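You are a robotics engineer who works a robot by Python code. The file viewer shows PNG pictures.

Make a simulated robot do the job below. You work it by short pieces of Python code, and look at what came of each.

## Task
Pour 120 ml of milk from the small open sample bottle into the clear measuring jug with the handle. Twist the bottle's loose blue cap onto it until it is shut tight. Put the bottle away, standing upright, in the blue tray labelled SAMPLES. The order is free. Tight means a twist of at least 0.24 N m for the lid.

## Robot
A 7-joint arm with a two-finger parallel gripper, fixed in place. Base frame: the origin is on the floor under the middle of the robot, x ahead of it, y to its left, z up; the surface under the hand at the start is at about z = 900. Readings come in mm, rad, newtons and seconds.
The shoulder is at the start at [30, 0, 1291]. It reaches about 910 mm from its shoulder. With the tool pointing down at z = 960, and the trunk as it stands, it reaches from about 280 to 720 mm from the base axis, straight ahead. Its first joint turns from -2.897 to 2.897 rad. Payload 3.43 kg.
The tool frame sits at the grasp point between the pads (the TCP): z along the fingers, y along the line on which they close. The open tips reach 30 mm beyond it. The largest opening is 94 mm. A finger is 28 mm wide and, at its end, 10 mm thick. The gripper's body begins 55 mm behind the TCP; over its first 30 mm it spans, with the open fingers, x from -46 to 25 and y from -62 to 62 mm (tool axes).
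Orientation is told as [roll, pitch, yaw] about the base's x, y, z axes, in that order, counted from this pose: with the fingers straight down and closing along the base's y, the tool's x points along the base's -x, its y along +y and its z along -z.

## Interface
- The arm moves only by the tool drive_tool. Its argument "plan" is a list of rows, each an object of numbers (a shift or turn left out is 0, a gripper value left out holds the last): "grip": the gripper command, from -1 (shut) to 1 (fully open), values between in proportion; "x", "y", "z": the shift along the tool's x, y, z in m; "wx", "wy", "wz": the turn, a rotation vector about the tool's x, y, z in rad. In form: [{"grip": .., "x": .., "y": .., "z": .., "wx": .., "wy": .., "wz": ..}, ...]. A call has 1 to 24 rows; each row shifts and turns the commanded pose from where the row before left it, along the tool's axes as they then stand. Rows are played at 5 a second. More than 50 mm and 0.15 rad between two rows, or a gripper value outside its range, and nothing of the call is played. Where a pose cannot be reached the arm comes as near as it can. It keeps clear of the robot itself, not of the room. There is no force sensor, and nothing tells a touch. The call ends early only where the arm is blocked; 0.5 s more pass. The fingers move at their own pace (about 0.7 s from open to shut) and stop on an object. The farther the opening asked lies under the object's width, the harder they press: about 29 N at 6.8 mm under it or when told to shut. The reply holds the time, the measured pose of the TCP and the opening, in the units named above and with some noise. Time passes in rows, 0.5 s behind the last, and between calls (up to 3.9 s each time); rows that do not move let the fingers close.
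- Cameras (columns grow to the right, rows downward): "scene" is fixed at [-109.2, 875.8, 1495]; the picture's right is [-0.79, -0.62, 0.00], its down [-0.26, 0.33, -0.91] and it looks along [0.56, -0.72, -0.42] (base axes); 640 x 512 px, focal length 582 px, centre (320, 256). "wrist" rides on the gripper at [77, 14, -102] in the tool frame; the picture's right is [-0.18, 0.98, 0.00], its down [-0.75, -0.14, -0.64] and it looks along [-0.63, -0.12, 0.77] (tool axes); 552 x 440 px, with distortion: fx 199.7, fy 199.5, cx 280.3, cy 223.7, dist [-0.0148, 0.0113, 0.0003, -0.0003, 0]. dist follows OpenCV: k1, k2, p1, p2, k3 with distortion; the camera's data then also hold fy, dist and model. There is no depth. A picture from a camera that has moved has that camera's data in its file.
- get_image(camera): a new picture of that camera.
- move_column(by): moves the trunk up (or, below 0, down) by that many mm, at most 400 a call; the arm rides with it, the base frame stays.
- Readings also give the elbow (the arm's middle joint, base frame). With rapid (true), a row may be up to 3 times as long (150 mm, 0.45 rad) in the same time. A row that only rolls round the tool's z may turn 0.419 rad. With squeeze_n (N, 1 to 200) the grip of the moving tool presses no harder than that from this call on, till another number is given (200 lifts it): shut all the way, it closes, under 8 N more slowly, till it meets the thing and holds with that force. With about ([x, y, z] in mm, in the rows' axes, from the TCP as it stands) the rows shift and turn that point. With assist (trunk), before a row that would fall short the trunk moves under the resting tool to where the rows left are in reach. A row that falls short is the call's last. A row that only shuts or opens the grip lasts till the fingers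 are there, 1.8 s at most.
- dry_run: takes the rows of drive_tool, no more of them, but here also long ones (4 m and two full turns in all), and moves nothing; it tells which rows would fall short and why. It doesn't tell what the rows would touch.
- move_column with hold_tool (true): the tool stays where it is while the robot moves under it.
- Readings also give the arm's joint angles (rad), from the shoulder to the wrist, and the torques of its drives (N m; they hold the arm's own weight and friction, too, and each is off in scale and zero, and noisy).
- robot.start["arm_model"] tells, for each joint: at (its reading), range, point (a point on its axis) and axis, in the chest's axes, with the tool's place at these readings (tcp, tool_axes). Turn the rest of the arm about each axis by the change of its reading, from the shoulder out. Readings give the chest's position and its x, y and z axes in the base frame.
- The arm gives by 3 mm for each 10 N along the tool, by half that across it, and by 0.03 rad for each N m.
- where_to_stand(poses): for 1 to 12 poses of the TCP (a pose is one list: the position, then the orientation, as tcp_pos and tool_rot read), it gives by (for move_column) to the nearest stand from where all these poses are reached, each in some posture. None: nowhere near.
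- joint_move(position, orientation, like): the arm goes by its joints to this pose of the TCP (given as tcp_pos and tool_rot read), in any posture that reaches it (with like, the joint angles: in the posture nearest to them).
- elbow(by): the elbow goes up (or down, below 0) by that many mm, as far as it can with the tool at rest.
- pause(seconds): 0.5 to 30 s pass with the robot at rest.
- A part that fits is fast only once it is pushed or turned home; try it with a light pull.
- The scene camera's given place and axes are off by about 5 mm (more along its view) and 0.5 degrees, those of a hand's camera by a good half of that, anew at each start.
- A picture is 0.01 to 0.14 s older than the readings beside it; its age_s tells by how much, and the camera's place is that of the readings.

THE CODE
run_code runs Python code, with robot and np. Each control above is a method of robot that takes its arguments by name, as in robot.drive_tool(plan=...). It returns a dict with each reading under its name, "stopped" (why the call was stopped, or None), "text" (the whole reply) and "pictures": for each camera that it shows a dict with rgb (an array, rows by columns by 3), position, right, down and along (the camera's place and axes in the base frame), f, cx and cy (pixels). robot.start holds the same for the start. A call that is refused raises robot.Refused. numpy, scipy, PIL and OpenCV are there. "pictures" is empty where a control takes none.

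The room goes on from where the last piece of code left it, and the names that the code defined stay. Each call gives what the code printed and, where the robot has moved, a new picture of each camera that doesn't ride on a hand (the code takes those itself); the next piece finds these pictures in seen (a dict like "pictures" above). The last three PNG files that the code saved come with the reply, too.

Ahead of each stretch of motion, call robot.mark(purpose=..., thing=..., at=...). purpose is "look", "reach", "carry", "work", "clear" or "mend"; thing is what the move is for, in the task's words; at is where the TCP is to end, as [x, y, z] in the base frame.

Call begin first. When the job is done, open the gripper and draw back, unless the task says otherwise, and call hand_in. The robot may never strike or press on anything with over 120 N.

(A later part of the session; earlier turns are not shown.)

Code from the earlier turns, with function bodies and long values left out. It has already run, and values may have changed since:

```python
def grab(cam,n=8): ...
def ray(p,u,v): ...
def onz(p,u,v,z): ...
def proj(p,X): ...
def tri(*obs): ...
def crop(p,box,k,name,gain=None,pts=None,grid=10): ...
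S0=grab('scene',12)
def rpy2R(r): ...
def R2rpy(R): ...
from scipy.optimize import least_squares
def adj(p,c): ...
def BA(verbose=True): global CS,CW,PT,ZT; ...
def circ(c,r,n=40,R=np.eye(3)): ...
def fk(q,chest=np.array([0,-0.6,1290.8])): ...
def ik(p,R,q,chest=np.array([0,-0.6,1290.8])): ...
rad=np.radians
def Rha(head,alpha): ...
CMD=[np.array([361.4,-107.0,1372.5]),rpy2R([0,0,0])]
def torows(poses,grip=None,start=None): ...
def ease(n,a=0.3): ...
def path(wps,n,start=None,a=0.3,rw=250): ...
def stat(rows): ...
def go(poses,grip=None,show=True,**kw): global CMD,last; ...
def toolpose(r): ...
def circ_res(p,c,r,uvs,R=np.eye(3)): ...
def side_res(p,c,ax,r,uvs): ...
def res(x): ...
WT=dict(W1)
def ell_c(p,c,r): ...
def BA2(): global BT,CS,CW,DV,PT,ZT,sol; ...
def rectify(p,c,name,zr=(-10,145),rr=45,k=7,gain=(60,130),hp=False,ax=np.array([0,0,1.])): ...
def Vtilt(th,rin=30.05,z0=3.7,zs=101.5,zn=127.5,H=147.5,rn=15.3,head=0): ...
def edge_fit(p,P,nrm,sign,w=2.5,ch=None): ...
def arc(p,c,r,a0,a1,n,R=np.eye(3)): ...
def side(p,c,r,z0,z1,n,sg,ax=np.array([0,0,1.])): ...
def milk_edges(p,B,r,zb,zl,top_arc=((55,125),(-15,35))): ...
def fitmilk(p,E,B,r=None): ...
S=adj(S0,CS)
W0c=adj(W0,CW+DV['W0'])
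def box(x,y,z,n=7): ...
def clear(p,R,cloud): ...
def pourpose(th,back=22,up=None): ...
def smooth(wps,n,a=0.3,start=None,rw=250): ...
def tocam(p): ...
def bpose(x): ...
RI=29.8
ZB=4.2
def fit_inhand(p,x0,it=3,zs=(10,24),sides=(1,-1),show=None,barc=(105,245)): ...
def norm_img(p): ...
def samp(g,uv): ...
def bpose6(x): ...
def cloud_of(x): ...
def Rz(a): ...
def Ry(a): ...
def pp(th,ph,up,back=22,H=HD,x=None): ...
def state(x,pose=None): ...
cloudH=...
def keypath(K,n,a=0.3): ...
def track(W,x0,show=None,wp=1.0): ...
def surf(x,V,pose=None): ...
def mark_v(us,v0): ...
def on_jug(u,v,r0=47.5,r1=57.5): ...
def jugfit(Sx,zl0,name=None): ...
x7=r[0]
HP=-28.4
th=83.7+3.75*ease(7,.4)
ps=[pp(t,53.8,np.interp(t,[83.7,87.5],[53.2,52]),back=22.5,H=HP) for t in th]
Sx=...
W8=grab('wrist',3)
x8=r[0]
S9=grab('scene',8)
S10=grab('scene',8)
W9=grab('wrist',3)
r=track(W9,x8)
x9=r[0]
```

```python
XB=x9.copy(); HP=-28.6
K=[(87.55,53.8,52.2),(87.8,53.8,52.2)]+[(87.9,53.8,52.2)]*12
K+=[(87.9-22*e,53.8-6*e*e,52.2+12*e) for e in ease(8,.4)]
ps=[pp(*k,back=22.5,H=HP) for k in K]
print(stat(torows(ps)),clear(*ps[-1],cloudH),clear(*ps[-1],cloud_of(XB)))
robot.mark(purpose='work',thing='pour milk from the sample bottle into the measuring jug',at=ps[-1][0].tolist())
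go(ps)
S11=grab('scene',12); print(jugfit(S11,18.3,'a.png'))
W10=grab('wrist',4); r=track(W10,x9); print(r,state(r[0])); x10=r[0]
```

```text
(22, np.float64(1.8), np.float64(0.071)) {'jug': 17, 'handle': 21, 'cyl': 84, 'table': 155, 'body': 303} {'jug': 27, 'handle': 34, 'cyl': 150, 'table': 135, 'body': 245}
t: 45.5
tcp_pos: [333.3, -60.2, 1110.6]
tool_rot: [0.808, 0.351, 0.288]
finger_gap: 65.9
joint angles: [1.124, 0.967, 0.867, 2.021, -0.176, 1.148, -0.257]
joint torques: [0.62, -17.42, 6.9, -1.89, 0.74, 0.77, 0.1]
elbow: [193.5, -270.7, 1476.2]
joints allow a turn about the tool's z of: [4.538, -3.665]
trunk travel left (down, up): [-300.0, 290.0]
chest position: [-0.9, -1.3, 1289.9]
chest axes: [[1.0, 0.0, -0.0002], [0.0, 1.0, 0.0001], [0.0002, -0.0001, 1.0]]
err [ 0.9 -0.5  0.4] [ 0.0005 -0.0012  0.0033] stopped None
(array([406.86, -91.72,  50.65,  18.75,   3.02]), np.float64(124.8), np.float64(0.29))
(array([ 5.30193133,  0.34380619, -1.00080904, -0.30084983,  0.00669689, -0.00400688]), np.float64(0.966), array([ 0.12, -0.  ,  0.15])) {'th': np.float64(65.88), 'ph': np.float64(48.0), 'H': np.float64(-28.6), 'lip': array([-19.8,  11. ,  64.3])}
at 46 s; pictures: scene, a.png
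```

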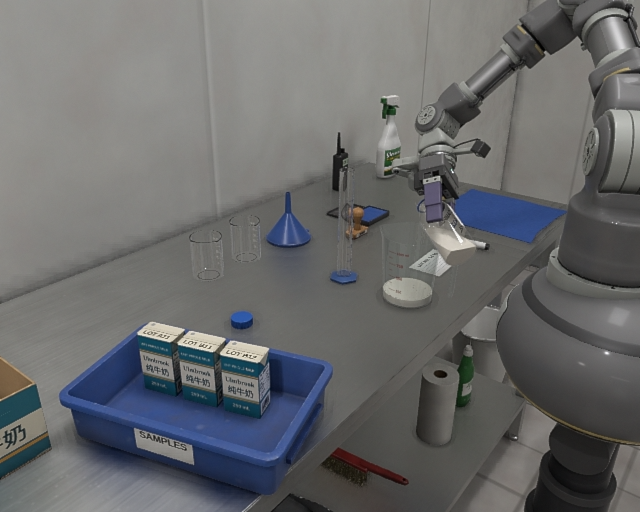

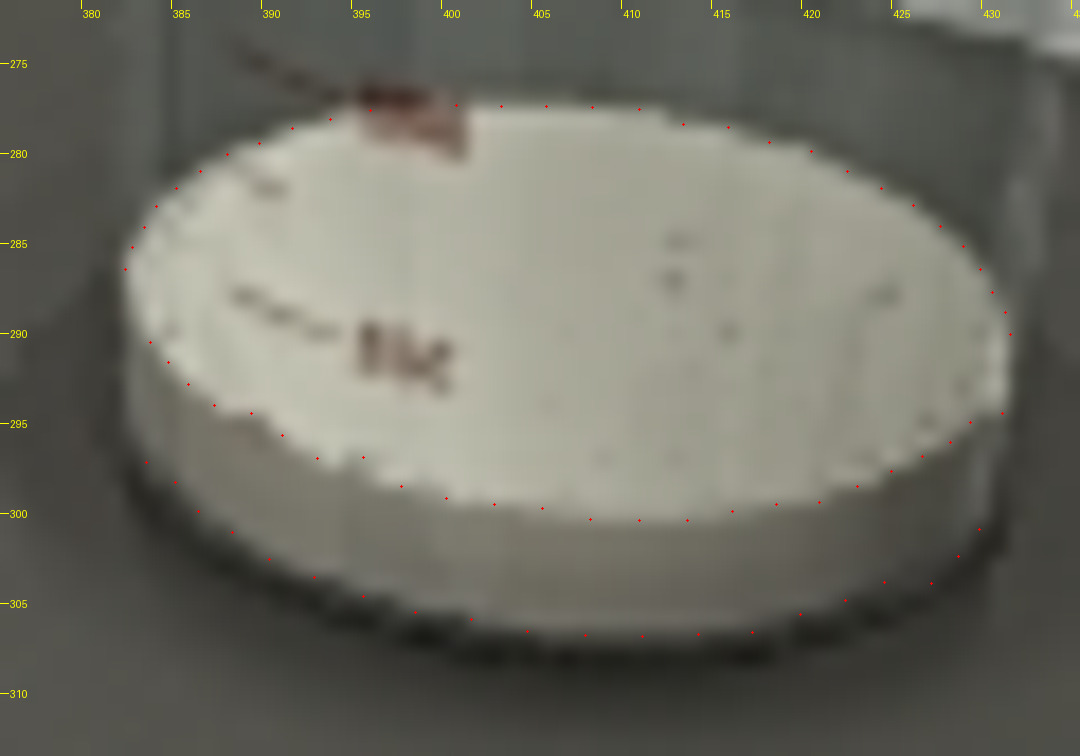

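```python
XB=x10.copy()
def bp(base,H,th=0,ph=0,zref=0):
    o,Ri=bpose6(XB); Rb=Rz(H)@Ry(th)@Rz(ph); R=Rb@Ri.T
    return np.array(base,float)-R@(o+zref*Ri[:,2]),R
SP=np.array([500,115,899.2])
ps=path([bp([352,-8,1122],-28,48,32,90),bp([420,75,1095],-29,18,10,90),bp(SP+[-12,-2,38],-30,2,1),bp(SP+[0,0,12],-30),bp(SP,-30)],24,a=0.35)
print(stat(torows(ps)))
q=np.array(last['joint angles'])
for p,R in ps:
    q,e=ik(p,R,q); print(p.round(0),q.round(2),list(clear(p,R,cloud_of(XB)).values()),list(clear(p,R,cloudH).values()))
print(robot.dry_run(plan=torows(ps))['text'])
```

```text
(24, np.float64(22.5), np.float64(0.091))
[ 333.  -59. 1111.] [ 1.12  0.96  0.87  2.03 -0.18  1.14 -0.25] [28, 35, 150, 135, 245] [18, 22, 84, 155, 301]
[ 333.  -56. 1113.] [ 1.12  0.94  0.87  2.04 -0.17  1.11 -0.23] [30, 38, 150, 136, 246] [21, 25, 85, 158, 298]
[ 334.  -51. 1117.] [ 1.11  0.91  0.88  2.07 -0.17  1.07 -0.21] [33, 43, 150, 137, 247] [24, 30, 88, 162, 293]
[ 336.  -44. 1121.] [ 1.1   0.86  0.89  2.1  -0.17  1.02 -0.17] [37, 49, 149, 138, 250] [27, 36, 90, 167, 287]
[ 338.  -36. 1125.] [ 1.09  0.81  0.9   2.14 -0.17  0.96 -0.12] [41, 56, 148, 139, 254] [31, 44, 93, 172, 281]
[ 342.  -26. 1129.] [ 1.05  0.75  0.9   2.18 -0.17  0.89 -0.06] [45, 63, 148, 139, 259] [35, 52, 95, 178, 276]
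[ 346.  -15. 1131.] [ 1.01  0.68  0.9   2.22 -0.18  0.81  0.02] [48, 70, 147, 137, 266] [39, 59, 98, 182, 274]
[ 351.   -3. 1131.] [ 0.96  0.63  0.88  2.25 -0.18  0.72  0.1 ] [50, 78, 147, 134, 275] [41, 67, 102, 184, 271]
[ 358.    9. 1129.] [ 0.89  0.58  0.86  2.29 -0.2   0.62  0.19] [52, 86, 147, 130, 287] [43, 76, 106, 184, 270]
[ 366.   22. 1126.] [ 0.79  0.54  0.81  2.31 -0.22  0.53  0.3 ] [55, 95, 147, 125, 300] [45, 86, 111, 183, 272]
[ 375.   36. 1122.] [ 0.66  0.5   0.73  2.32 -0.26  0.45  0.43] [59, 105, 148, 119, 315] [48, 94, 116, 182, 277]
[ 385.   48. 1117.] [ 0.49  0.47  0.61  2.33 -0.32  0.37  0.59] [64, 116, 150, 113, 331] [52, 103, 121, 179, 282]
[ 395.   61. 1112.] [ 0.28  0.45  0.46  2.33 -0.4   0.31  0.77] [70, 127, 152, 108, 348] [57, 113, 127, 175, 291]
[ 406.   72. 1106.] [ 0.05  0.45  0.27  2.31 -0.49  0.26  0.97] [76, 138, 154, 102, 364] [64, 123, 133, 170, 303]
[ 418.   81. 1099.] [-0.17  0.47  0.09  2.29 -0.57  0.22  1.14] [84, 149, 154, 95, 381] [70, 132, 138, 164, 306]
[ 432.   91. 1088.] [-0.36  0.52 -0.07  2.26 -0.62  0.18  1.29] [92, 163, 153, 86, 401] [75, 143, 138, 154, 312]
[ 448.   99. 1075.] [-0.52  0.6  -0.22  2.22 -0.65  0.13  1.4 ] [102, 178, 151, 74, 422] [81, 154, 138, 140, 323]
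[ 462.  107. 1059.] [-0.66  0.68 -0.35  2.17 -0.64  0.09  1.49] [112, 191, 150, 60, 441] [89, 166, 138, 125, 333]
[ 474.  112. 1044.] [-0.76  0.77 -0.44  2.13 -0.62  0.06  1.56] [121, 202, 150, 46, 457] [98, 177, 140, 110, 343]
[ 483.  116. 1030.] [-0.83  0.85 -0.5   2.09 -0.59  0.03  1.61] [128, 210, 151, 34, 469] [104, 182, 143, 96, 350]
[ 490.  119. 1016.] [-0.86  0.91 -0.53  2.06 -0.56  0.01  1.64] [133, 216, 151, 20, 477] [109, 186, 143, 81, 356]
[ 491.  120. 1004.] [-0.88  0.96 -0.55  2.05 -0.55 -0.01  1.65] [134, 217, 151, 9, 480] [107, 186, 143, 70, 357]
[491. 120. 996.] [-0.88  0.98 -0.55  2.04 -0.54 -0.03  1.66] [134, 217, 151, 1, 480] [106, 186, 143, 62, 357]
[491. 120. 993.] [-0.88  0.99 -0.55  2.04 -0.54 -0.03  1.66] [134, 217, 151, -2, 480] [105, 186, 143, 59, 357]
every row is in reach
at 46 s; pictures: scene
```

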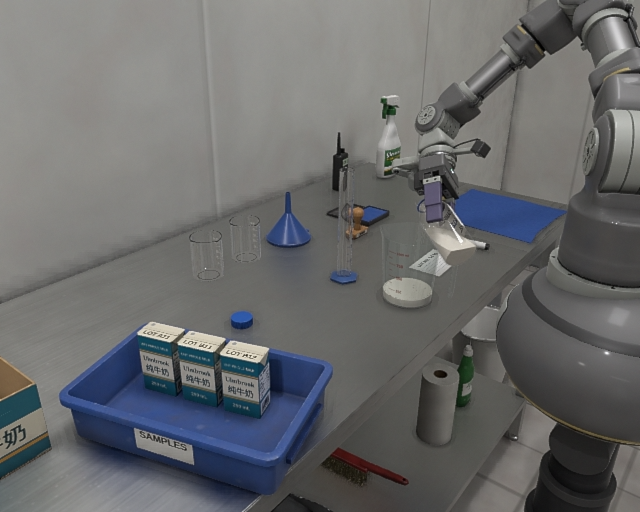

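```python
ps=path([bp([352,-8,1122],-28,48,32,90),bp([420,75,1095],-29,18,10,90),bp(SP+[-12,-2,42],-30,2,1),bp(SP+[0,0,8],-30)],22,a=0.35)
print(stat(torows(ps)))
robot.mark(purpose='carry',thing='sample bottle to a free spot for capping',at=bp(SP,-30)[0].tolist())
go(ps)
W11=grab('wrist',8); r=track(W11,x10,'a.png'); print(r,state(r[0],toolpose(last))); x11=r[0]
crop(W11,(130,20,430,280),4,'b.png',gain=(10,200))
```

```text
(22, np.float64(24.4), np.float64(0.099))
t: 50.4
tcp_pos: [492.4, 121.1, 1003.5]
tool_rot: [-0.007, -0.484, -0.513]
finger_gap: 65.9
joint angles: [-0.88, 0.96, -0.548, 2.051, -0.48, -0.021, 1.587]
joint torques: [0.19, -19.18, -4.87, -3.1, 0.11, 0.01, 0.1]
elbow: [243.5, 230.3, 1475.0]
joints allow a turn about the tool's z of: [3.491, -5.934]
trunk travel left (down, up): [-300.0, 290.0]
chest position: [-0.6, 1.3, 1291.5]
chest axes: [[1.0, 0.0, -0.0003], [0.0, 1.0, -0.0002], [0.0003, 0.0002, 1.0]]
err [1.1 1.4 2. ] [0.0007 0.0002 0.0033] stopped None
(array([ 5.3968896 ,  0.27839206, -1.14775374, -0.30536514,  0.00544089, -0.00599105]), np.float64(0.973), array([ 0.23, -0.05,  0.28])) {'th': np.float64(0.23), 'ph': np.float64(-169.6), 'H': np.float64(139.7), 'lip': array([ 81.7, 219. ,   9.7])}
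at 50 s; pictures: scene, a.png, b.png
```

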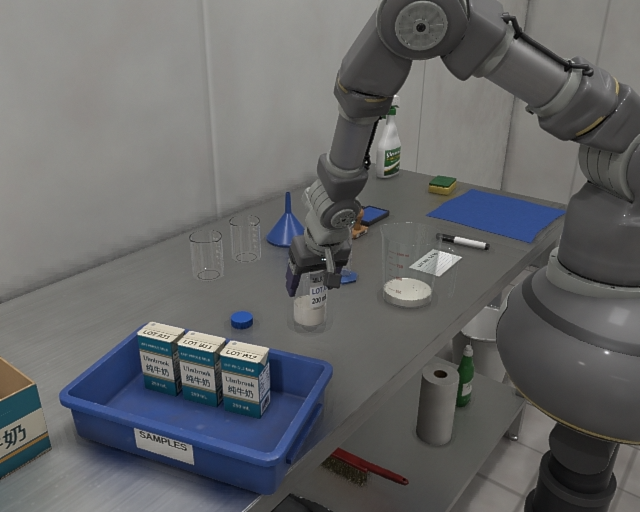

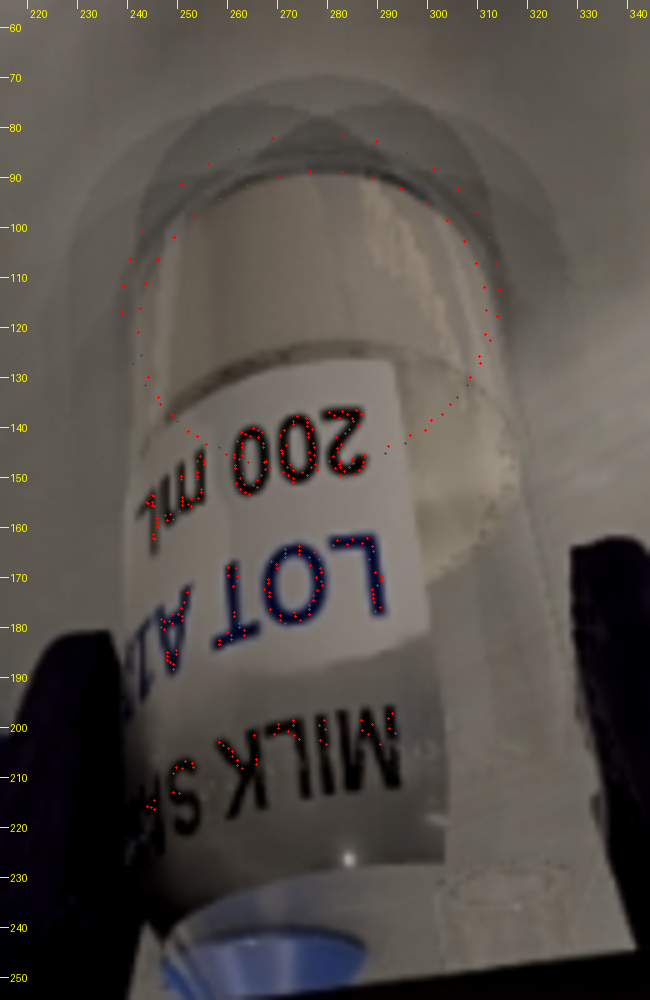

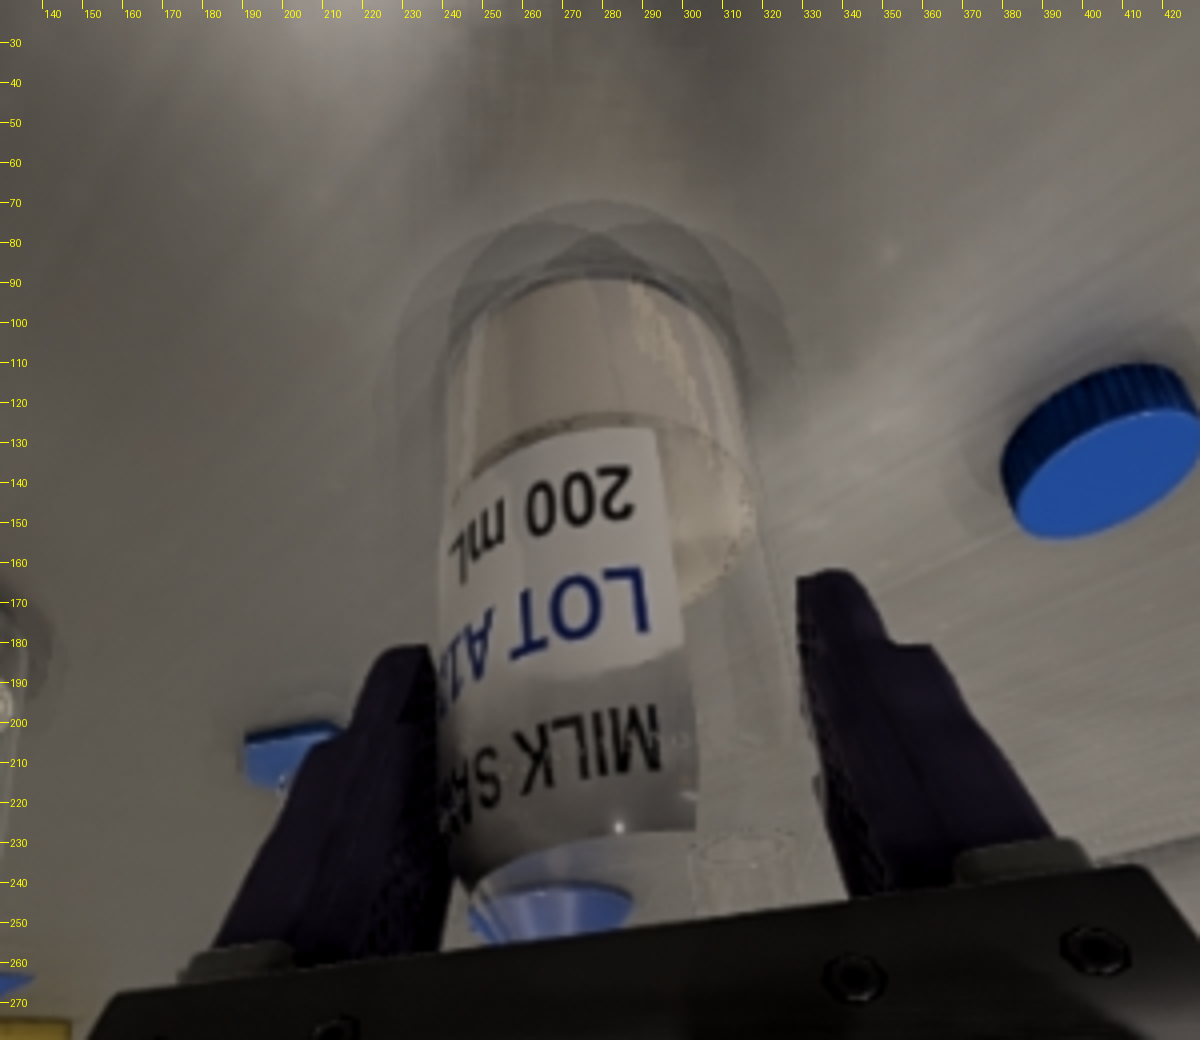

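```python
p=tocam(W11); o,R=bpose6(x11)
Et=edge_fit(p,*arc(p,o+32.5*R[:,2],RI,115,200,14,R),-1,w=3); En=edge_fit(p,*arc(p,o+32.5*R[:,2],RI,15,60,8,R),-1,w=3)
Eb=edge_fit(p,*arc(p,o+ZB*R[:,2],RI,135,210,14,R),-1,w=2)
for nm,E in(('near',Et),('far',En),('bottom',Eb)):
    E=E[E[:,2]>2,:2]; z=least_squares(lambda z:circ_res(p,o+z[0]*R[:,2],RI,E,R),[20.],loss='soft_l1',f_scale=.3).x[0]; print(nm,len(E),round(z,2),round(np.pi*RI**2*(z-ZB)/1000,1))
crop(W11,(230,80,330,180),10,'a.png',gain=(40,140),pts=np.vstack([Et,En,Eb])[:,:2])
XB=x11.copy()
tgt=bp(SP+[0,0,-1.2],-30)
ps=path([tgt],4,a=.5)
robot.mark(purpose='carry',thing='sample bottle to a free spot for capping',at=tgt[0].tolist())
go(ps+[tgt])
W12=grab('wrist',6); r=track(W12,x11); print(r,state(r[0],toolpose(last))); x12=r[0]
tp_,tR_=toolpose(last); o,R=bpose6(x12); print('base',tp_+tR_@o)
```

```text
near 4 30.95 74.6
far 3 32.55 79.1
bottom 13 4.73 1.5
t: 51.7
tcp_pos: [491.0, 120.2, 994.1]
tool_rot: [-0.007, -0.484, -0.513]
finger_gap: 65.9
joint angles: [-0.88, 0.984, -0.55, 2.042, -0.469, -0.035, 1.588]
joint torques: [0.5, -17.73, -3.14, -1.85, -0.03, 0.07, 0.02]
elbow: [249.3, 233.5, 1466.3]
joints allow a turn about the tool's z of: [3.491, -5.934]
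trunk travel left (down, up): [-300.0, 290.0]
chest position: [-1.0, 1.2, 1291.6]
chest axes: [[1.0, 0.0, 0.0], [0.0, 1.0, -0.0001], [0.0, 0.0001, 1.0]]
err [-0.3  0.5  1.6] [-0.0026 -0.0031  0.0014] stopped None
(array([ 5.35555235,  0.27671371, -1.15100831, -0.30389164,  0.00556103, -0.00602847]), np.float64(0.973), array([ 0.24, -0.05,  0.27])) {'th': np.float64(0.15), 'ph': np.float64(-166.1), 'H': np.float64(136.2), 'lip': array([ 81. , 218.8,   0.3])}
base [499.85347479 115.34452794 899.67339998]
at 52 s; pictures: scene, a.png
```

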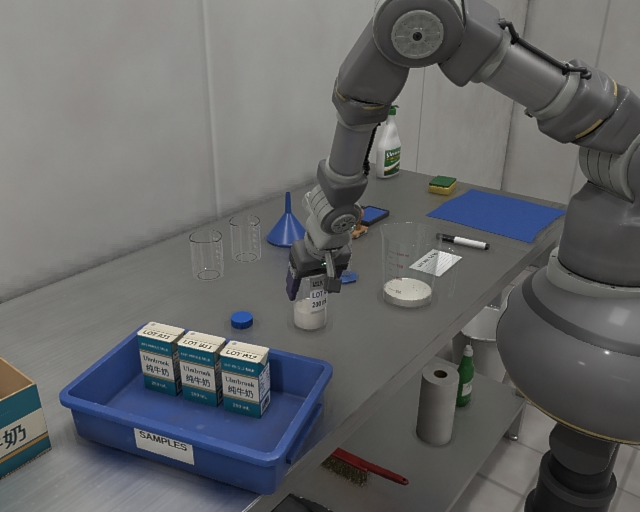

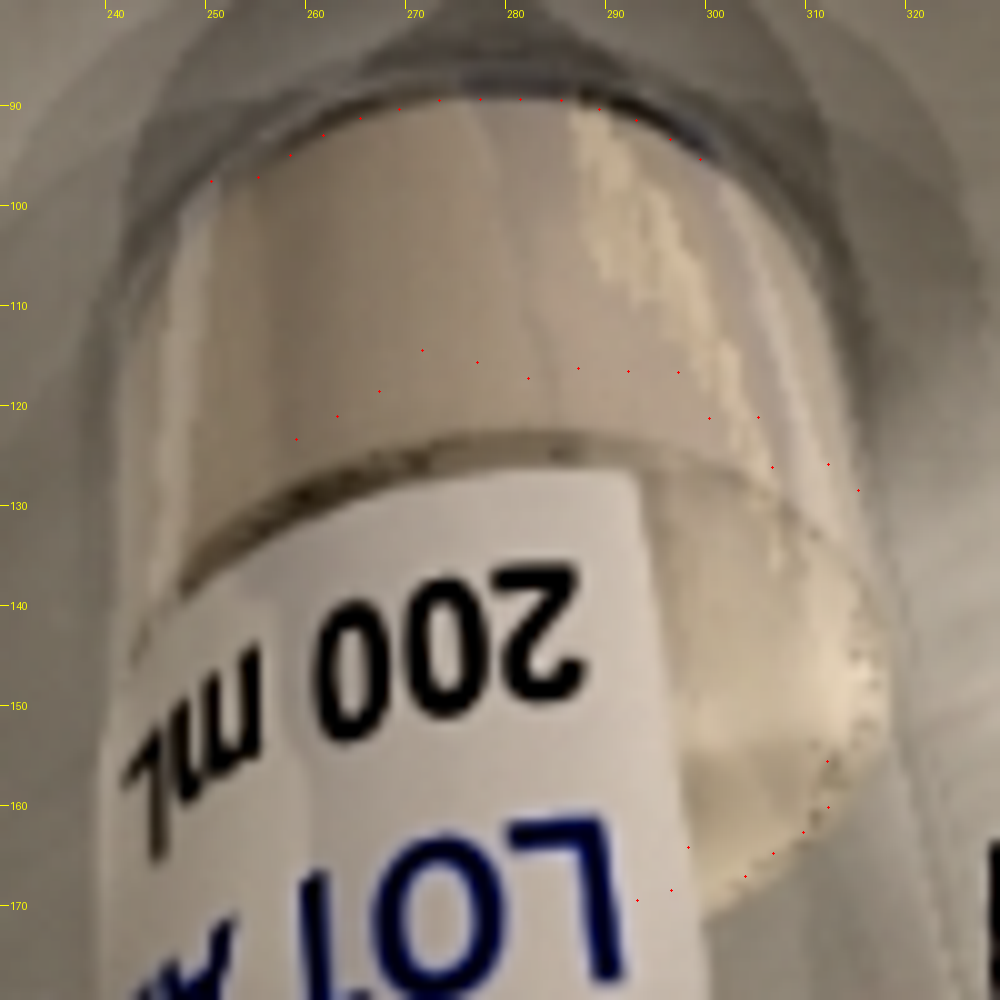

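```python
W12=grab('wrist',24); S12=grab('scene',24)
for Wx,xx in((W11,x11),(W12,x12)):
    p=tocam(Wx); o,R=bpose6(xx)
    Et=edge_fit(p,*arc(p,o+37*R[:,2],RI,115,200,14,R),1,w=2.5); En=edge_fit(p,*arc(p,o+37*R[:,2],RI,30,75,8,R),-1,w=3)
    Eb=edge_fit(p,*arc(p,o+ZB*R[:,2],RI,135,210,14,R),-1,w=2)
    for nm,E in(('near',Et),('far',En),('bottom',Eb)):
        E=E[E[:,2]>1.5,:2]; z=least_squares(lambda z:circ_res(p,o+z[0]*R[:,2],RI,E,R),[20.],loss='soft_l1',f_scale=.3).x[0]; print(nm,len(E),round(z,2),round(np.pi*RI**2*(z-ZB)/1000,1))
crop(W12,(230,80,330,180),10,'a.png',gain=(40,150),pts=np.vstack([Et,En,Eb])[:,:2])
Bn=np.array([499.9,115.3,899.6])
crop(S12,(285,290,335,340),18,'b.png',gain=(40,220),grid=5,pts=proj(S,np.vstack([circ(Bn+[0,0,ZB],RI),circ(Bn+[0,0,37],RI)])))
print(jugfit(S12,18.5))
crop(S12,(376,272,436,314),18,'c.png',gain=(40,220),grid=5)
```

```text
near 13 38.08 94.5
far 8 35.79 88.1
bottom 13 4.73 1.5
near 13 37.16 92.0
far 7 35.88 88.4
bottom 13 4.63 1.2
(array([406.57, -91.87,  48.8 ,  18.68,   2.7 ]), np.float64(117.6), np.float64(0.56))
at 52 s; pictures: a.png, b.png, c.png
```

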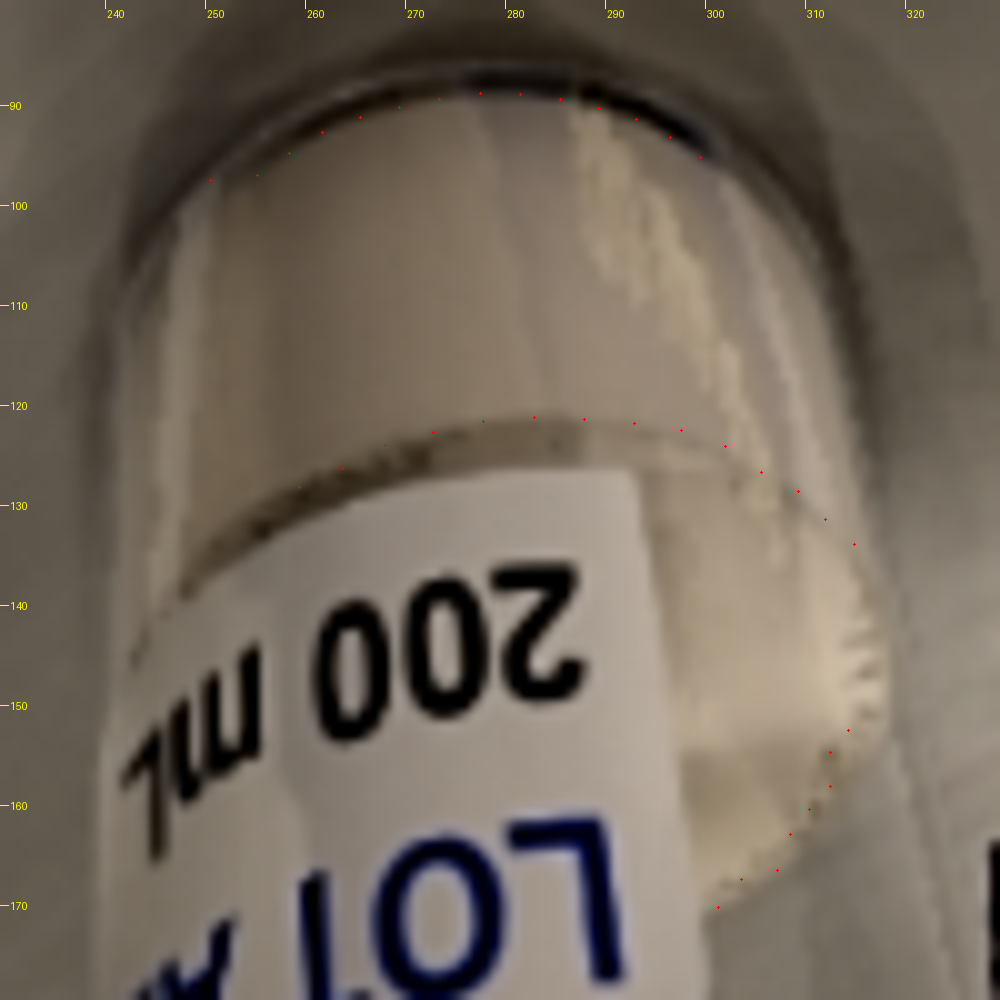

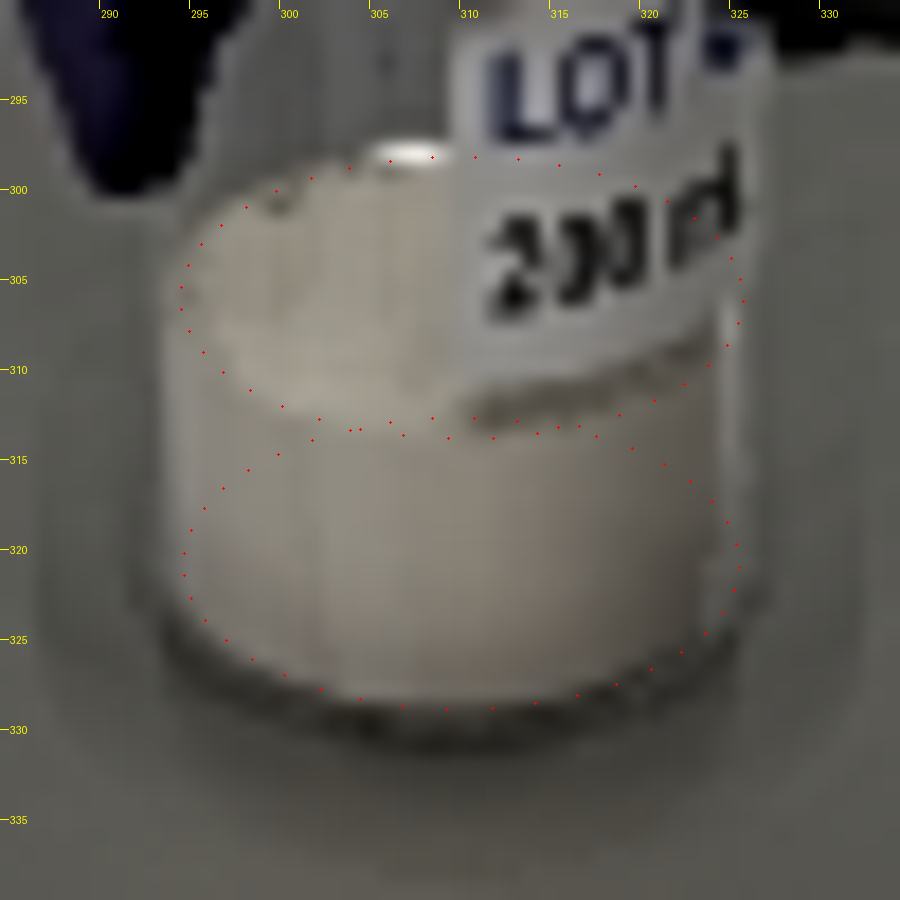

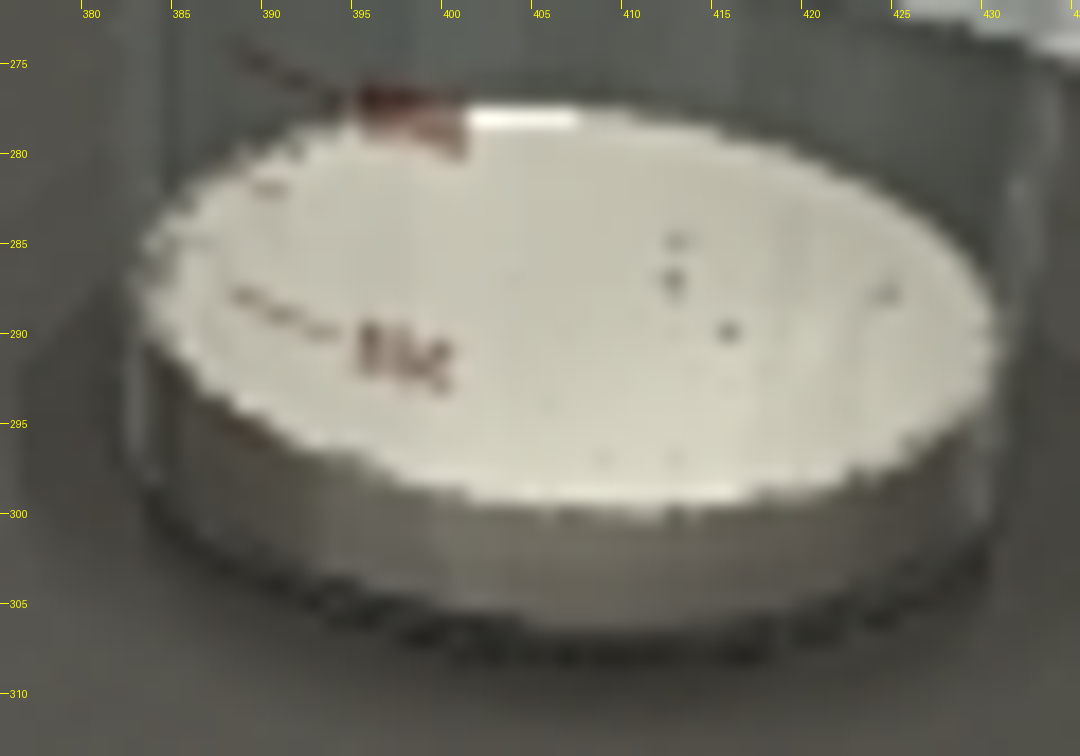

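```python
W12c=adj(W12,CW); S=adj(S0,CS)
CAP=np.array([600.3,200.1,915.2])
BL=[0.1,0.3,0.6]
def cap_edges(p,c,r,w=4,n=36,a=(0,350)):
    E=edge_fit(p,*arc(p,c,r,*a,n),-1,w=w,ch=[-0.6,-0.2,1.0]); return E[E[:,2]>5,:2]
def capfit(views,c,r=21,w=5):
    x=np.r_[c,r]
    for k in range(3):
        Es=[cap_edges(p,x[:3],x[3],w if k==0 else 2) for p in views]
        o=least_squares(lambda y:np.concatenate([circ_res(p,y[:3],y[3],E) for p,E in zip(views,Es)]),x,loss='soft_l1',f_scale=.3); x=o.x
    return x,o.fun.std(),Es
x,sd,Es=capfit([W12c,S,W0c],CAP); print(x,sd)
for zt in(914,915,916):
    o=least_squares(lambda y:circ_res(W12c,[y[0],y[1],zt],y[2],Es[0]),[600,200,21],loss='soft_l1',f_scale=.3); print(zt,o.x,o.fun.std())
crop(W12,(370,100,445,165),12,'a.png',gain=(0,170),pts=np.vstack([Es[0],proj(W12c,circ([x[0],x[1],899.8],x[3]))]))
crop(W12,(0,0,552,440),2,'b.png',grid=20)
print(W12['position'],toolpose(last)[0]+toolpose(last)[1]@WT['position'])
```

```text
[601.35399346 199.83819376 915.08154653  20.68691767] 0.19671148141870695
914 [603.06958356 199.81064012  20.88360178] 0.15431744612666495
915 [601.5555331  199.72379442  20.73044538] 0.1543174467190035
916 [600.04148264 199.63694872  20.57728897] 0.1543174463063522
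[ 397.   190.3 1047.5] [ 397.05248677  190.45632064 1046.47932959]
at 52 s; pictures: a.png, b.png
```

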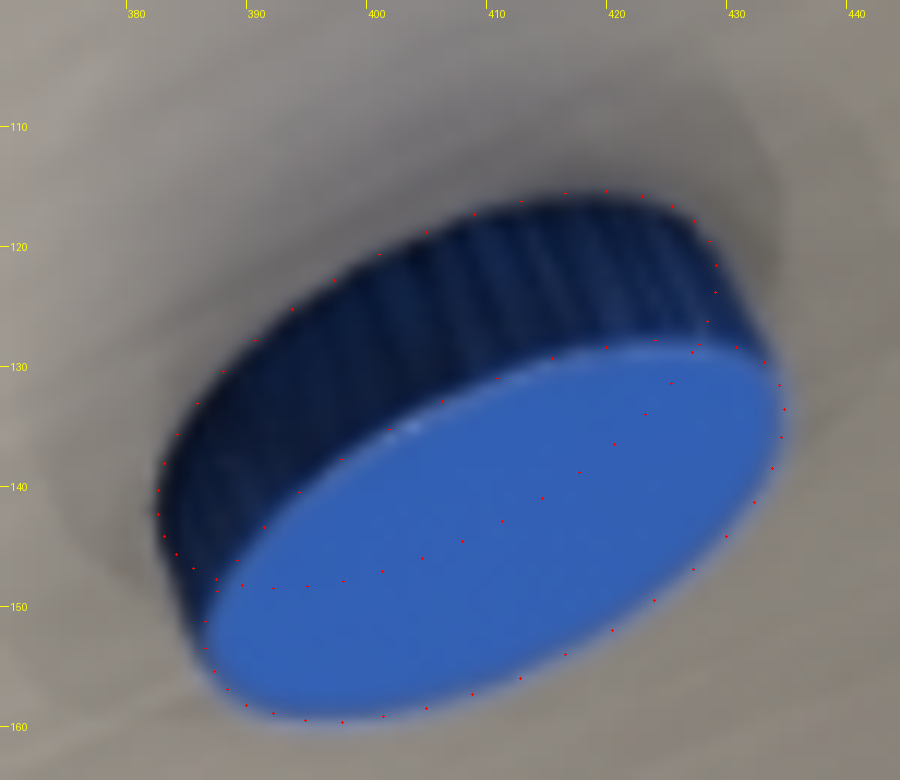

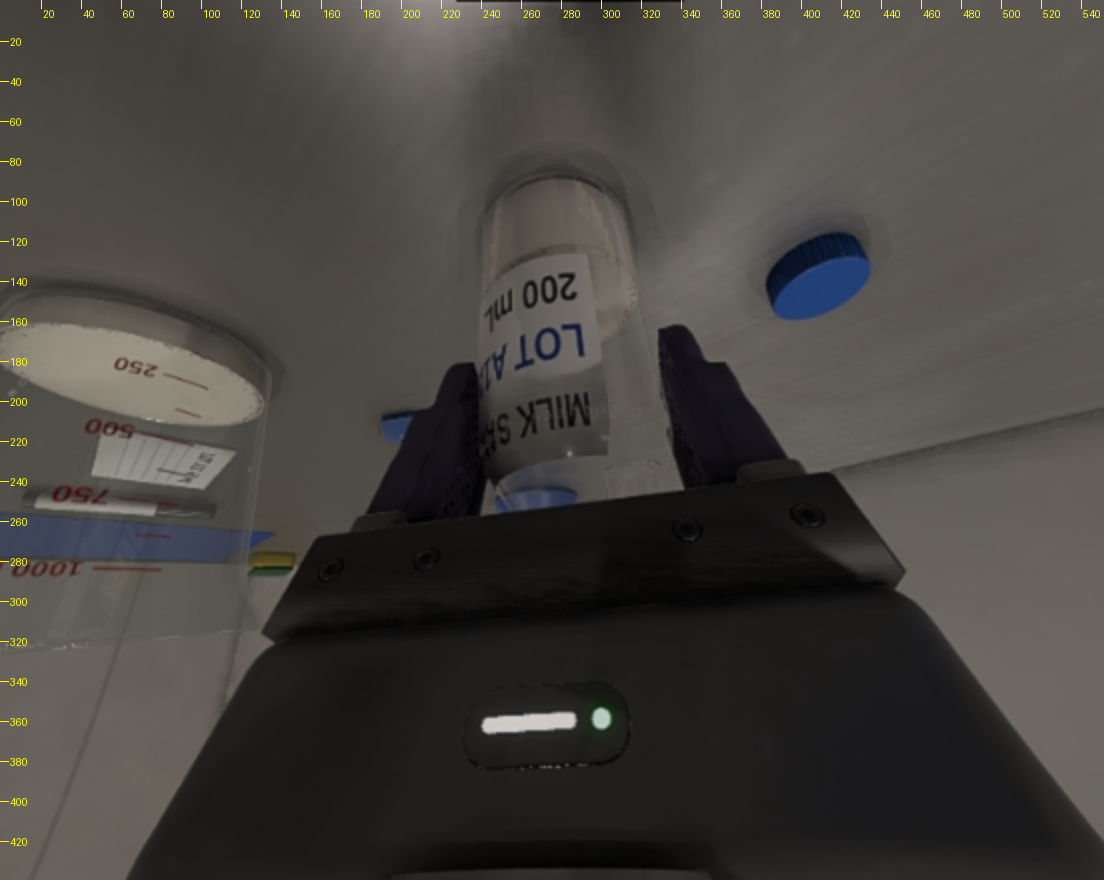

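```python
CAP=x[:3].copy()
pts=np.vstack([circ([406.6,-91.9,ZT+18.7],48.8,80),circ([406.6,-91.9,ZT+2.7],47.8,80)])
crop(W12,(0,135,145,230),8,'a.png',gain=(40,170),pts=proj(W12c,pts))
crop(W12,(60,145,130,215),15,'b.png',gain=(50,160),grid=5)
```

```text
at 52 s; pictures: a.png, b.png
```

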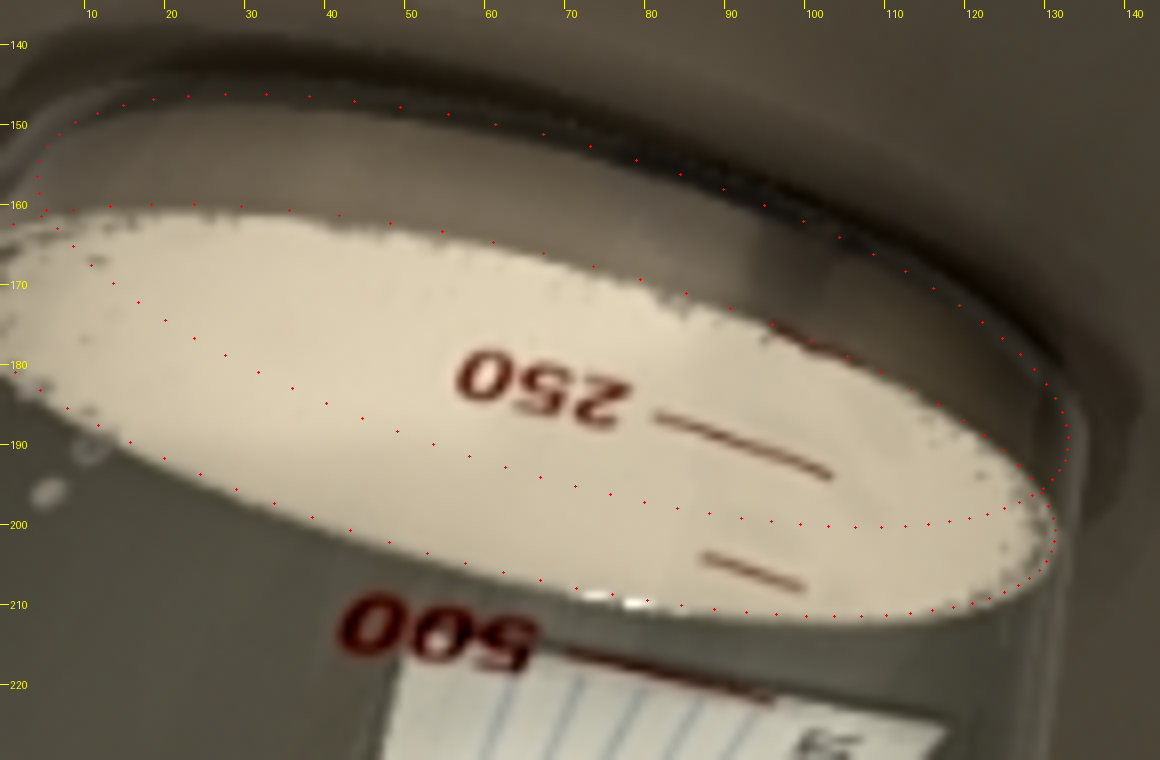

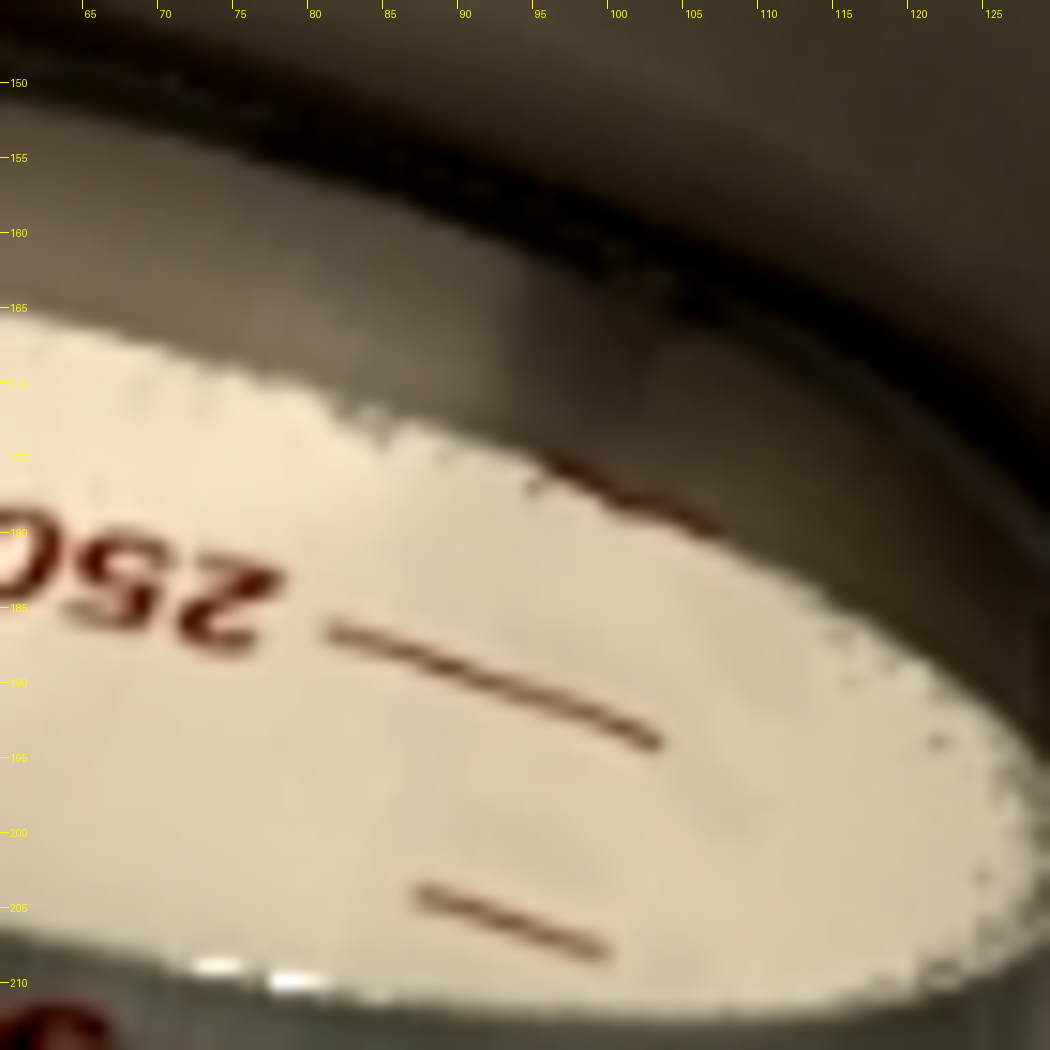

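```python
ZT=899.8
def Rv(yaw): return rpy2R([0,0,yaw])
def handcloud(gap): 
    g=gap/2
    return np.vstack([box((-46,30),(-63,63),(-110,-55)),box((-14,14),(g,g+10),(-10,30)),box((-14,14),(-g-10,-g),(-10,30)),box((-14,14),(g,g+20),(-55,8)),box((-14,14),(-g-20,-g),(-55,8)),box((55,100),(-8,36),(-135,-85)),box((-90,50),(-45,45),(-150,-90)),box((-50,50),(-55,55),(-260,-150))])
def cl_bottle(p,R,cloud,b=None):
    b=Bn if b is None else b
    X=p+cloud@R.T-b; rr=np.hypot(X[:,0],X[:,1]); zs=np.arange(0,149,2.); pr=np.interp(zs,[0,102,128,133,134,148],[33,33,21,21,18,18])
    return round(np.hypot(np.maximum(rr[:,None]-pr,0),X[:,2:3]-zs).min())
YC=2.9
p0,R0_=CMD
wps=[(p0-45*R0_[:,2]+[0,0,18],R0_),(np.array([492,162,1108.]),Rha(0,78)),(np.array([560,208,1095.]),Rv(1.2)),(np.array([598,203,1035.]),Rv(2.3)),(np.array([CAP[0],CAP[1],975.]),Rv(YC))]
ps=path(wps,23,a=0.25,rw=110); print(stat(torows(ps)))
q=np.array(last['joint angles'])
gr=[1]*9+list(np.linspace(1,.45,8))+[.45]*6
for (p,R),g in zip(ps,gr):
    q,e=ik(p,R,q); hc=handcloud(47*(g+1)); print(p.round(0),q.round(2),cl_bottle(p,R,hc),list(clear(p,R,hc).values()))
print(cl_bottle(np.array([CAP[0],CAP[1],932.]),Rv(YC),handcloud(68)))
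print(robot.dry_run(plan=torows(ps+[(np.array([CAP[0],CAP[1],932.]),Rv(YC))]))['text'])
```

```text
(23, np.float64(25.4), np.float64(0.226))
[489. 120. 997.] [-0.88  0.97 -0.55  2.05 -0.47 -0.03  1.59] 7 [99, 181, 135, 63, 355]
[ 484.  122. 1009.] [-0.89  0.94 -0.55  2.07 -0.47 -0.01  1.58] 12 [98, 179, 138, 75, 351]
[ 478.  125. 1027.] [-0.91  0.88 -0.56  2.1  -0.48  0.01  1.58] 11 [99, 179, 144, 93, 347]
[ 473.  129. 1047.] [-0.92  0.82 -0.56  2.12 -0.49  0.06  1.57] 22 [102, 181, 151, 114, 345]
[ 475.  136. 1069.] [-0.77  0.7  -0.41  2.12 -0.58  0.13  1.44] 20 [112, 188, 154, 135, 349]
[ 481.  147. 1091.] [-0.51  0.61 -0.12  2.07 -0.62  0.25  1.23] 19 [127, 203, 155, 157, 364]
[ 488.  157. 1106.] [-0.25  0.6   0.16  2.01 -0.57  0.38  0.96] 27 [143, 222, 160, 173, 389]
[ 497.  167. 1108.] [-0.12  0.64  0.31  1.94 -0.55  0.47  0.73] 29 [158, 240, 167, 175, 402]
[ 508.  178. 1107.] [-0.05  0.69  0.42  1.86 -0.58  0.55  0.51] 29 [179, 265, 175, 174, 419]
[ 522.  189. 1105.] [-0.01  0.76  0.5   1.76 -0.6   0.65  0.29] 40 [204, 267, 182, 172, 435]
[ 536.  199. 1102.] [ 0.02  0.84  0.58  1.66 -0.63  0.75  0.07] 61 [208, 275, 191, 170, 456]
[ 550.  206. 1099.] [ 0.04  0.91  0.63  1.56 -0.66  0.86 -0.16] 82 [214, 287, 188, 167, 481]
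[ 561.  208. 1095.] [ 0.04  0.97  0.68  1.47 -0.69  0.95 -0.38] 79 [220, 292, 176, 165, 508]
[ 570.  208. 1088.] [ 0.06  1.02  0.72  1.42 -0.74  0.98 -0.59] 70 [216, 295, 169, 158, 534]
[ 580.  207. 1077.] [ 0.07  1.07  0.76  1.38 -0.8   1.   -0.81] 61 [218, 304, 164, 147, 548]
[ 589.  205. 1063.] [ 0.08  1.13  0.79  1.34 -0.85  1.02 -1.03] 54 [226, 317, 161, 133, 561]
[ 595.  204. 1048.] [ 0.09  1.18  0.81  1.3  -0.9   1.03 -1.25] 54 [228, 317, 168, 118, 559]
[ 598.  203. 1032.] [ 0.1   1.23  0.83  1.28 -0.95  1.04 -1.46] 50 [227, 319, 182, 102, 555]
[ 600.  202. 1016.] [ 0.1   1.27  0.85  1.27 -0.99  1.03 -1.63] 44 [229, 318, 194, 86, 546]
[ 601.  201. 1000.] [ 0.11  1.31  0.86  1.25 -1.02  1.03 -1.78] 42 [226, 310, 195, 70, 539]
[601. 200. 987.] [ 0.11  1.34  0.86  1.24 -1.05  1.02 -1.9 ] 36 [220, 306, 196, 57, 536]
[601. 200. 978.] [ 0.11  1.36  0.87  1.23 -1.07  1.02 -1.98] 32 [217, 304, 198, 48, 534]
[601. 200. 975.] [ 0.11  1.36  0.87  1.23 -1.07  1.02 -2.  ] 31 [217, 303, 198, 45, 534]
21
every row is in reach
at 52 s; pictures: scene
```

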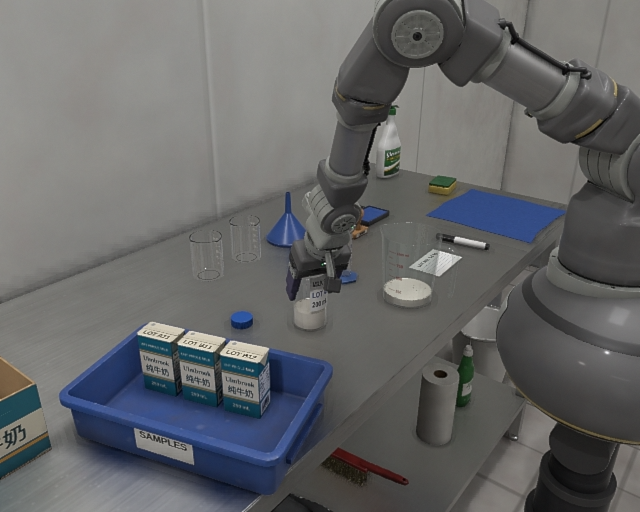

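```python
ps=[tuple(CMD)]+path(wps[:1]+[(np.array([478,146,1100.]),Rha(-22,69))],8,a=0.4,rw=110); print(stat(torows(ps)),[cl_bottle(p,R,handcloud(94)) for p,R in ps])
robot.mark(purpose='clear',thing='sample bottle',at=ps[-1][0].tolist())
go(ps,grip=1)
W13=grab('wrist',16); last13=last
ps=path([(np.array([505,178,1112.]),Rha(18,83)),(np.array([562,208,1092.]),Rv(1.3)),(np.array([598,203,1035.]),Rv(2.3)),(np.array([CAP[0],CAP[1],975.]),Rv(YC))],19,a=0.25,rw=110)
gr=list(np.linspace(1,.45,10))+[.45]*9
print(stat(torows(ps)),[cl_bottle(p,R,handcloud(94)) for p,R in ps])
robot.mark(purpose='reach',thing='loose blue cap',at=[CAP[0],CAP[1],932])
go(ps,grip=gr,rapid=True)
W14=grab('wrist',12); last14=last
crop(W13,(130,20,430,280),4,'a.png',gain=(10,170))
crop(W14,(130,20,430,280),4,'b.png',gain=(10,200))
```

```text
(9, np.float64(19.7), np.float64(0.061)) [3, 8, 11, 12, 22, 25, 23, 27, 29]
t: 54.6
tcp_pos: [478.8, 146.4, 1100.4]
tool_rot: [-0.005, -0.369, -0.381]
finger_gap: 94.0
joint angles: [-0.618, 0.595, -0.223, 2.086, -0.6, 0.267, 1.395]
joint torques: [0.91, -17.89, -0.8, -5.28, -0.04, 0.04, 0.03]
elbow: [228.2, 126.7, 1569.8]
joints allow a turn about the tool's z of: [3.316, -4.887]
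trunk travel left (down, up): [-300.0, 290.0]
chest position: [-0.0, 0.0, 1290.1]
chest axes: [[1.0, 0.0, -0.0001], [0.0, 1.0, -0.0001], [0.0001, 0.0001, 1.0]]
err [0.8 0.4 0.4] [-0.0053 -0.0006  0.0012] stopped None
(19, np.float64(17.1), np.float64(0.225)) [29, 28, 29, 32, 33, 39, 56, 77, 81, 71, 59, 48, 42, 40, 33, 33, 37, 33, 31]
t: 58.9
tcp_pos: [601.1, 200.2, 974.6]
tool_rot: [0.003, -0.002, 2.899]
finger_gap: 68.1
joint angles: [0.094, 1.351, 0.836, 1.225, -1.038, 1.004, -2.012]
joint torques: [0.16, -24.26, 7.14, -4.11, 0.05, 0.02, 0.04]
elbow: [390.1, -5.5, 1348.3]
joints allow a turn about the tool's z of: [6.109, -1.047]
trunk travel left (down, up): [-300.0, 290.0]
chest position: [0.2, 0.0, 1290.6]
chest axes: [[1.0, 0.0, -0.0003], [0.0, 1.0, -0.0001], [0.0003, 0.0001, 1.0]]
err [-0.3  0.4 -0.4] [-0.0024  0.0027 -0.001 ] stopped None
at 59 s; pictures: scene, a.png, b.png
```

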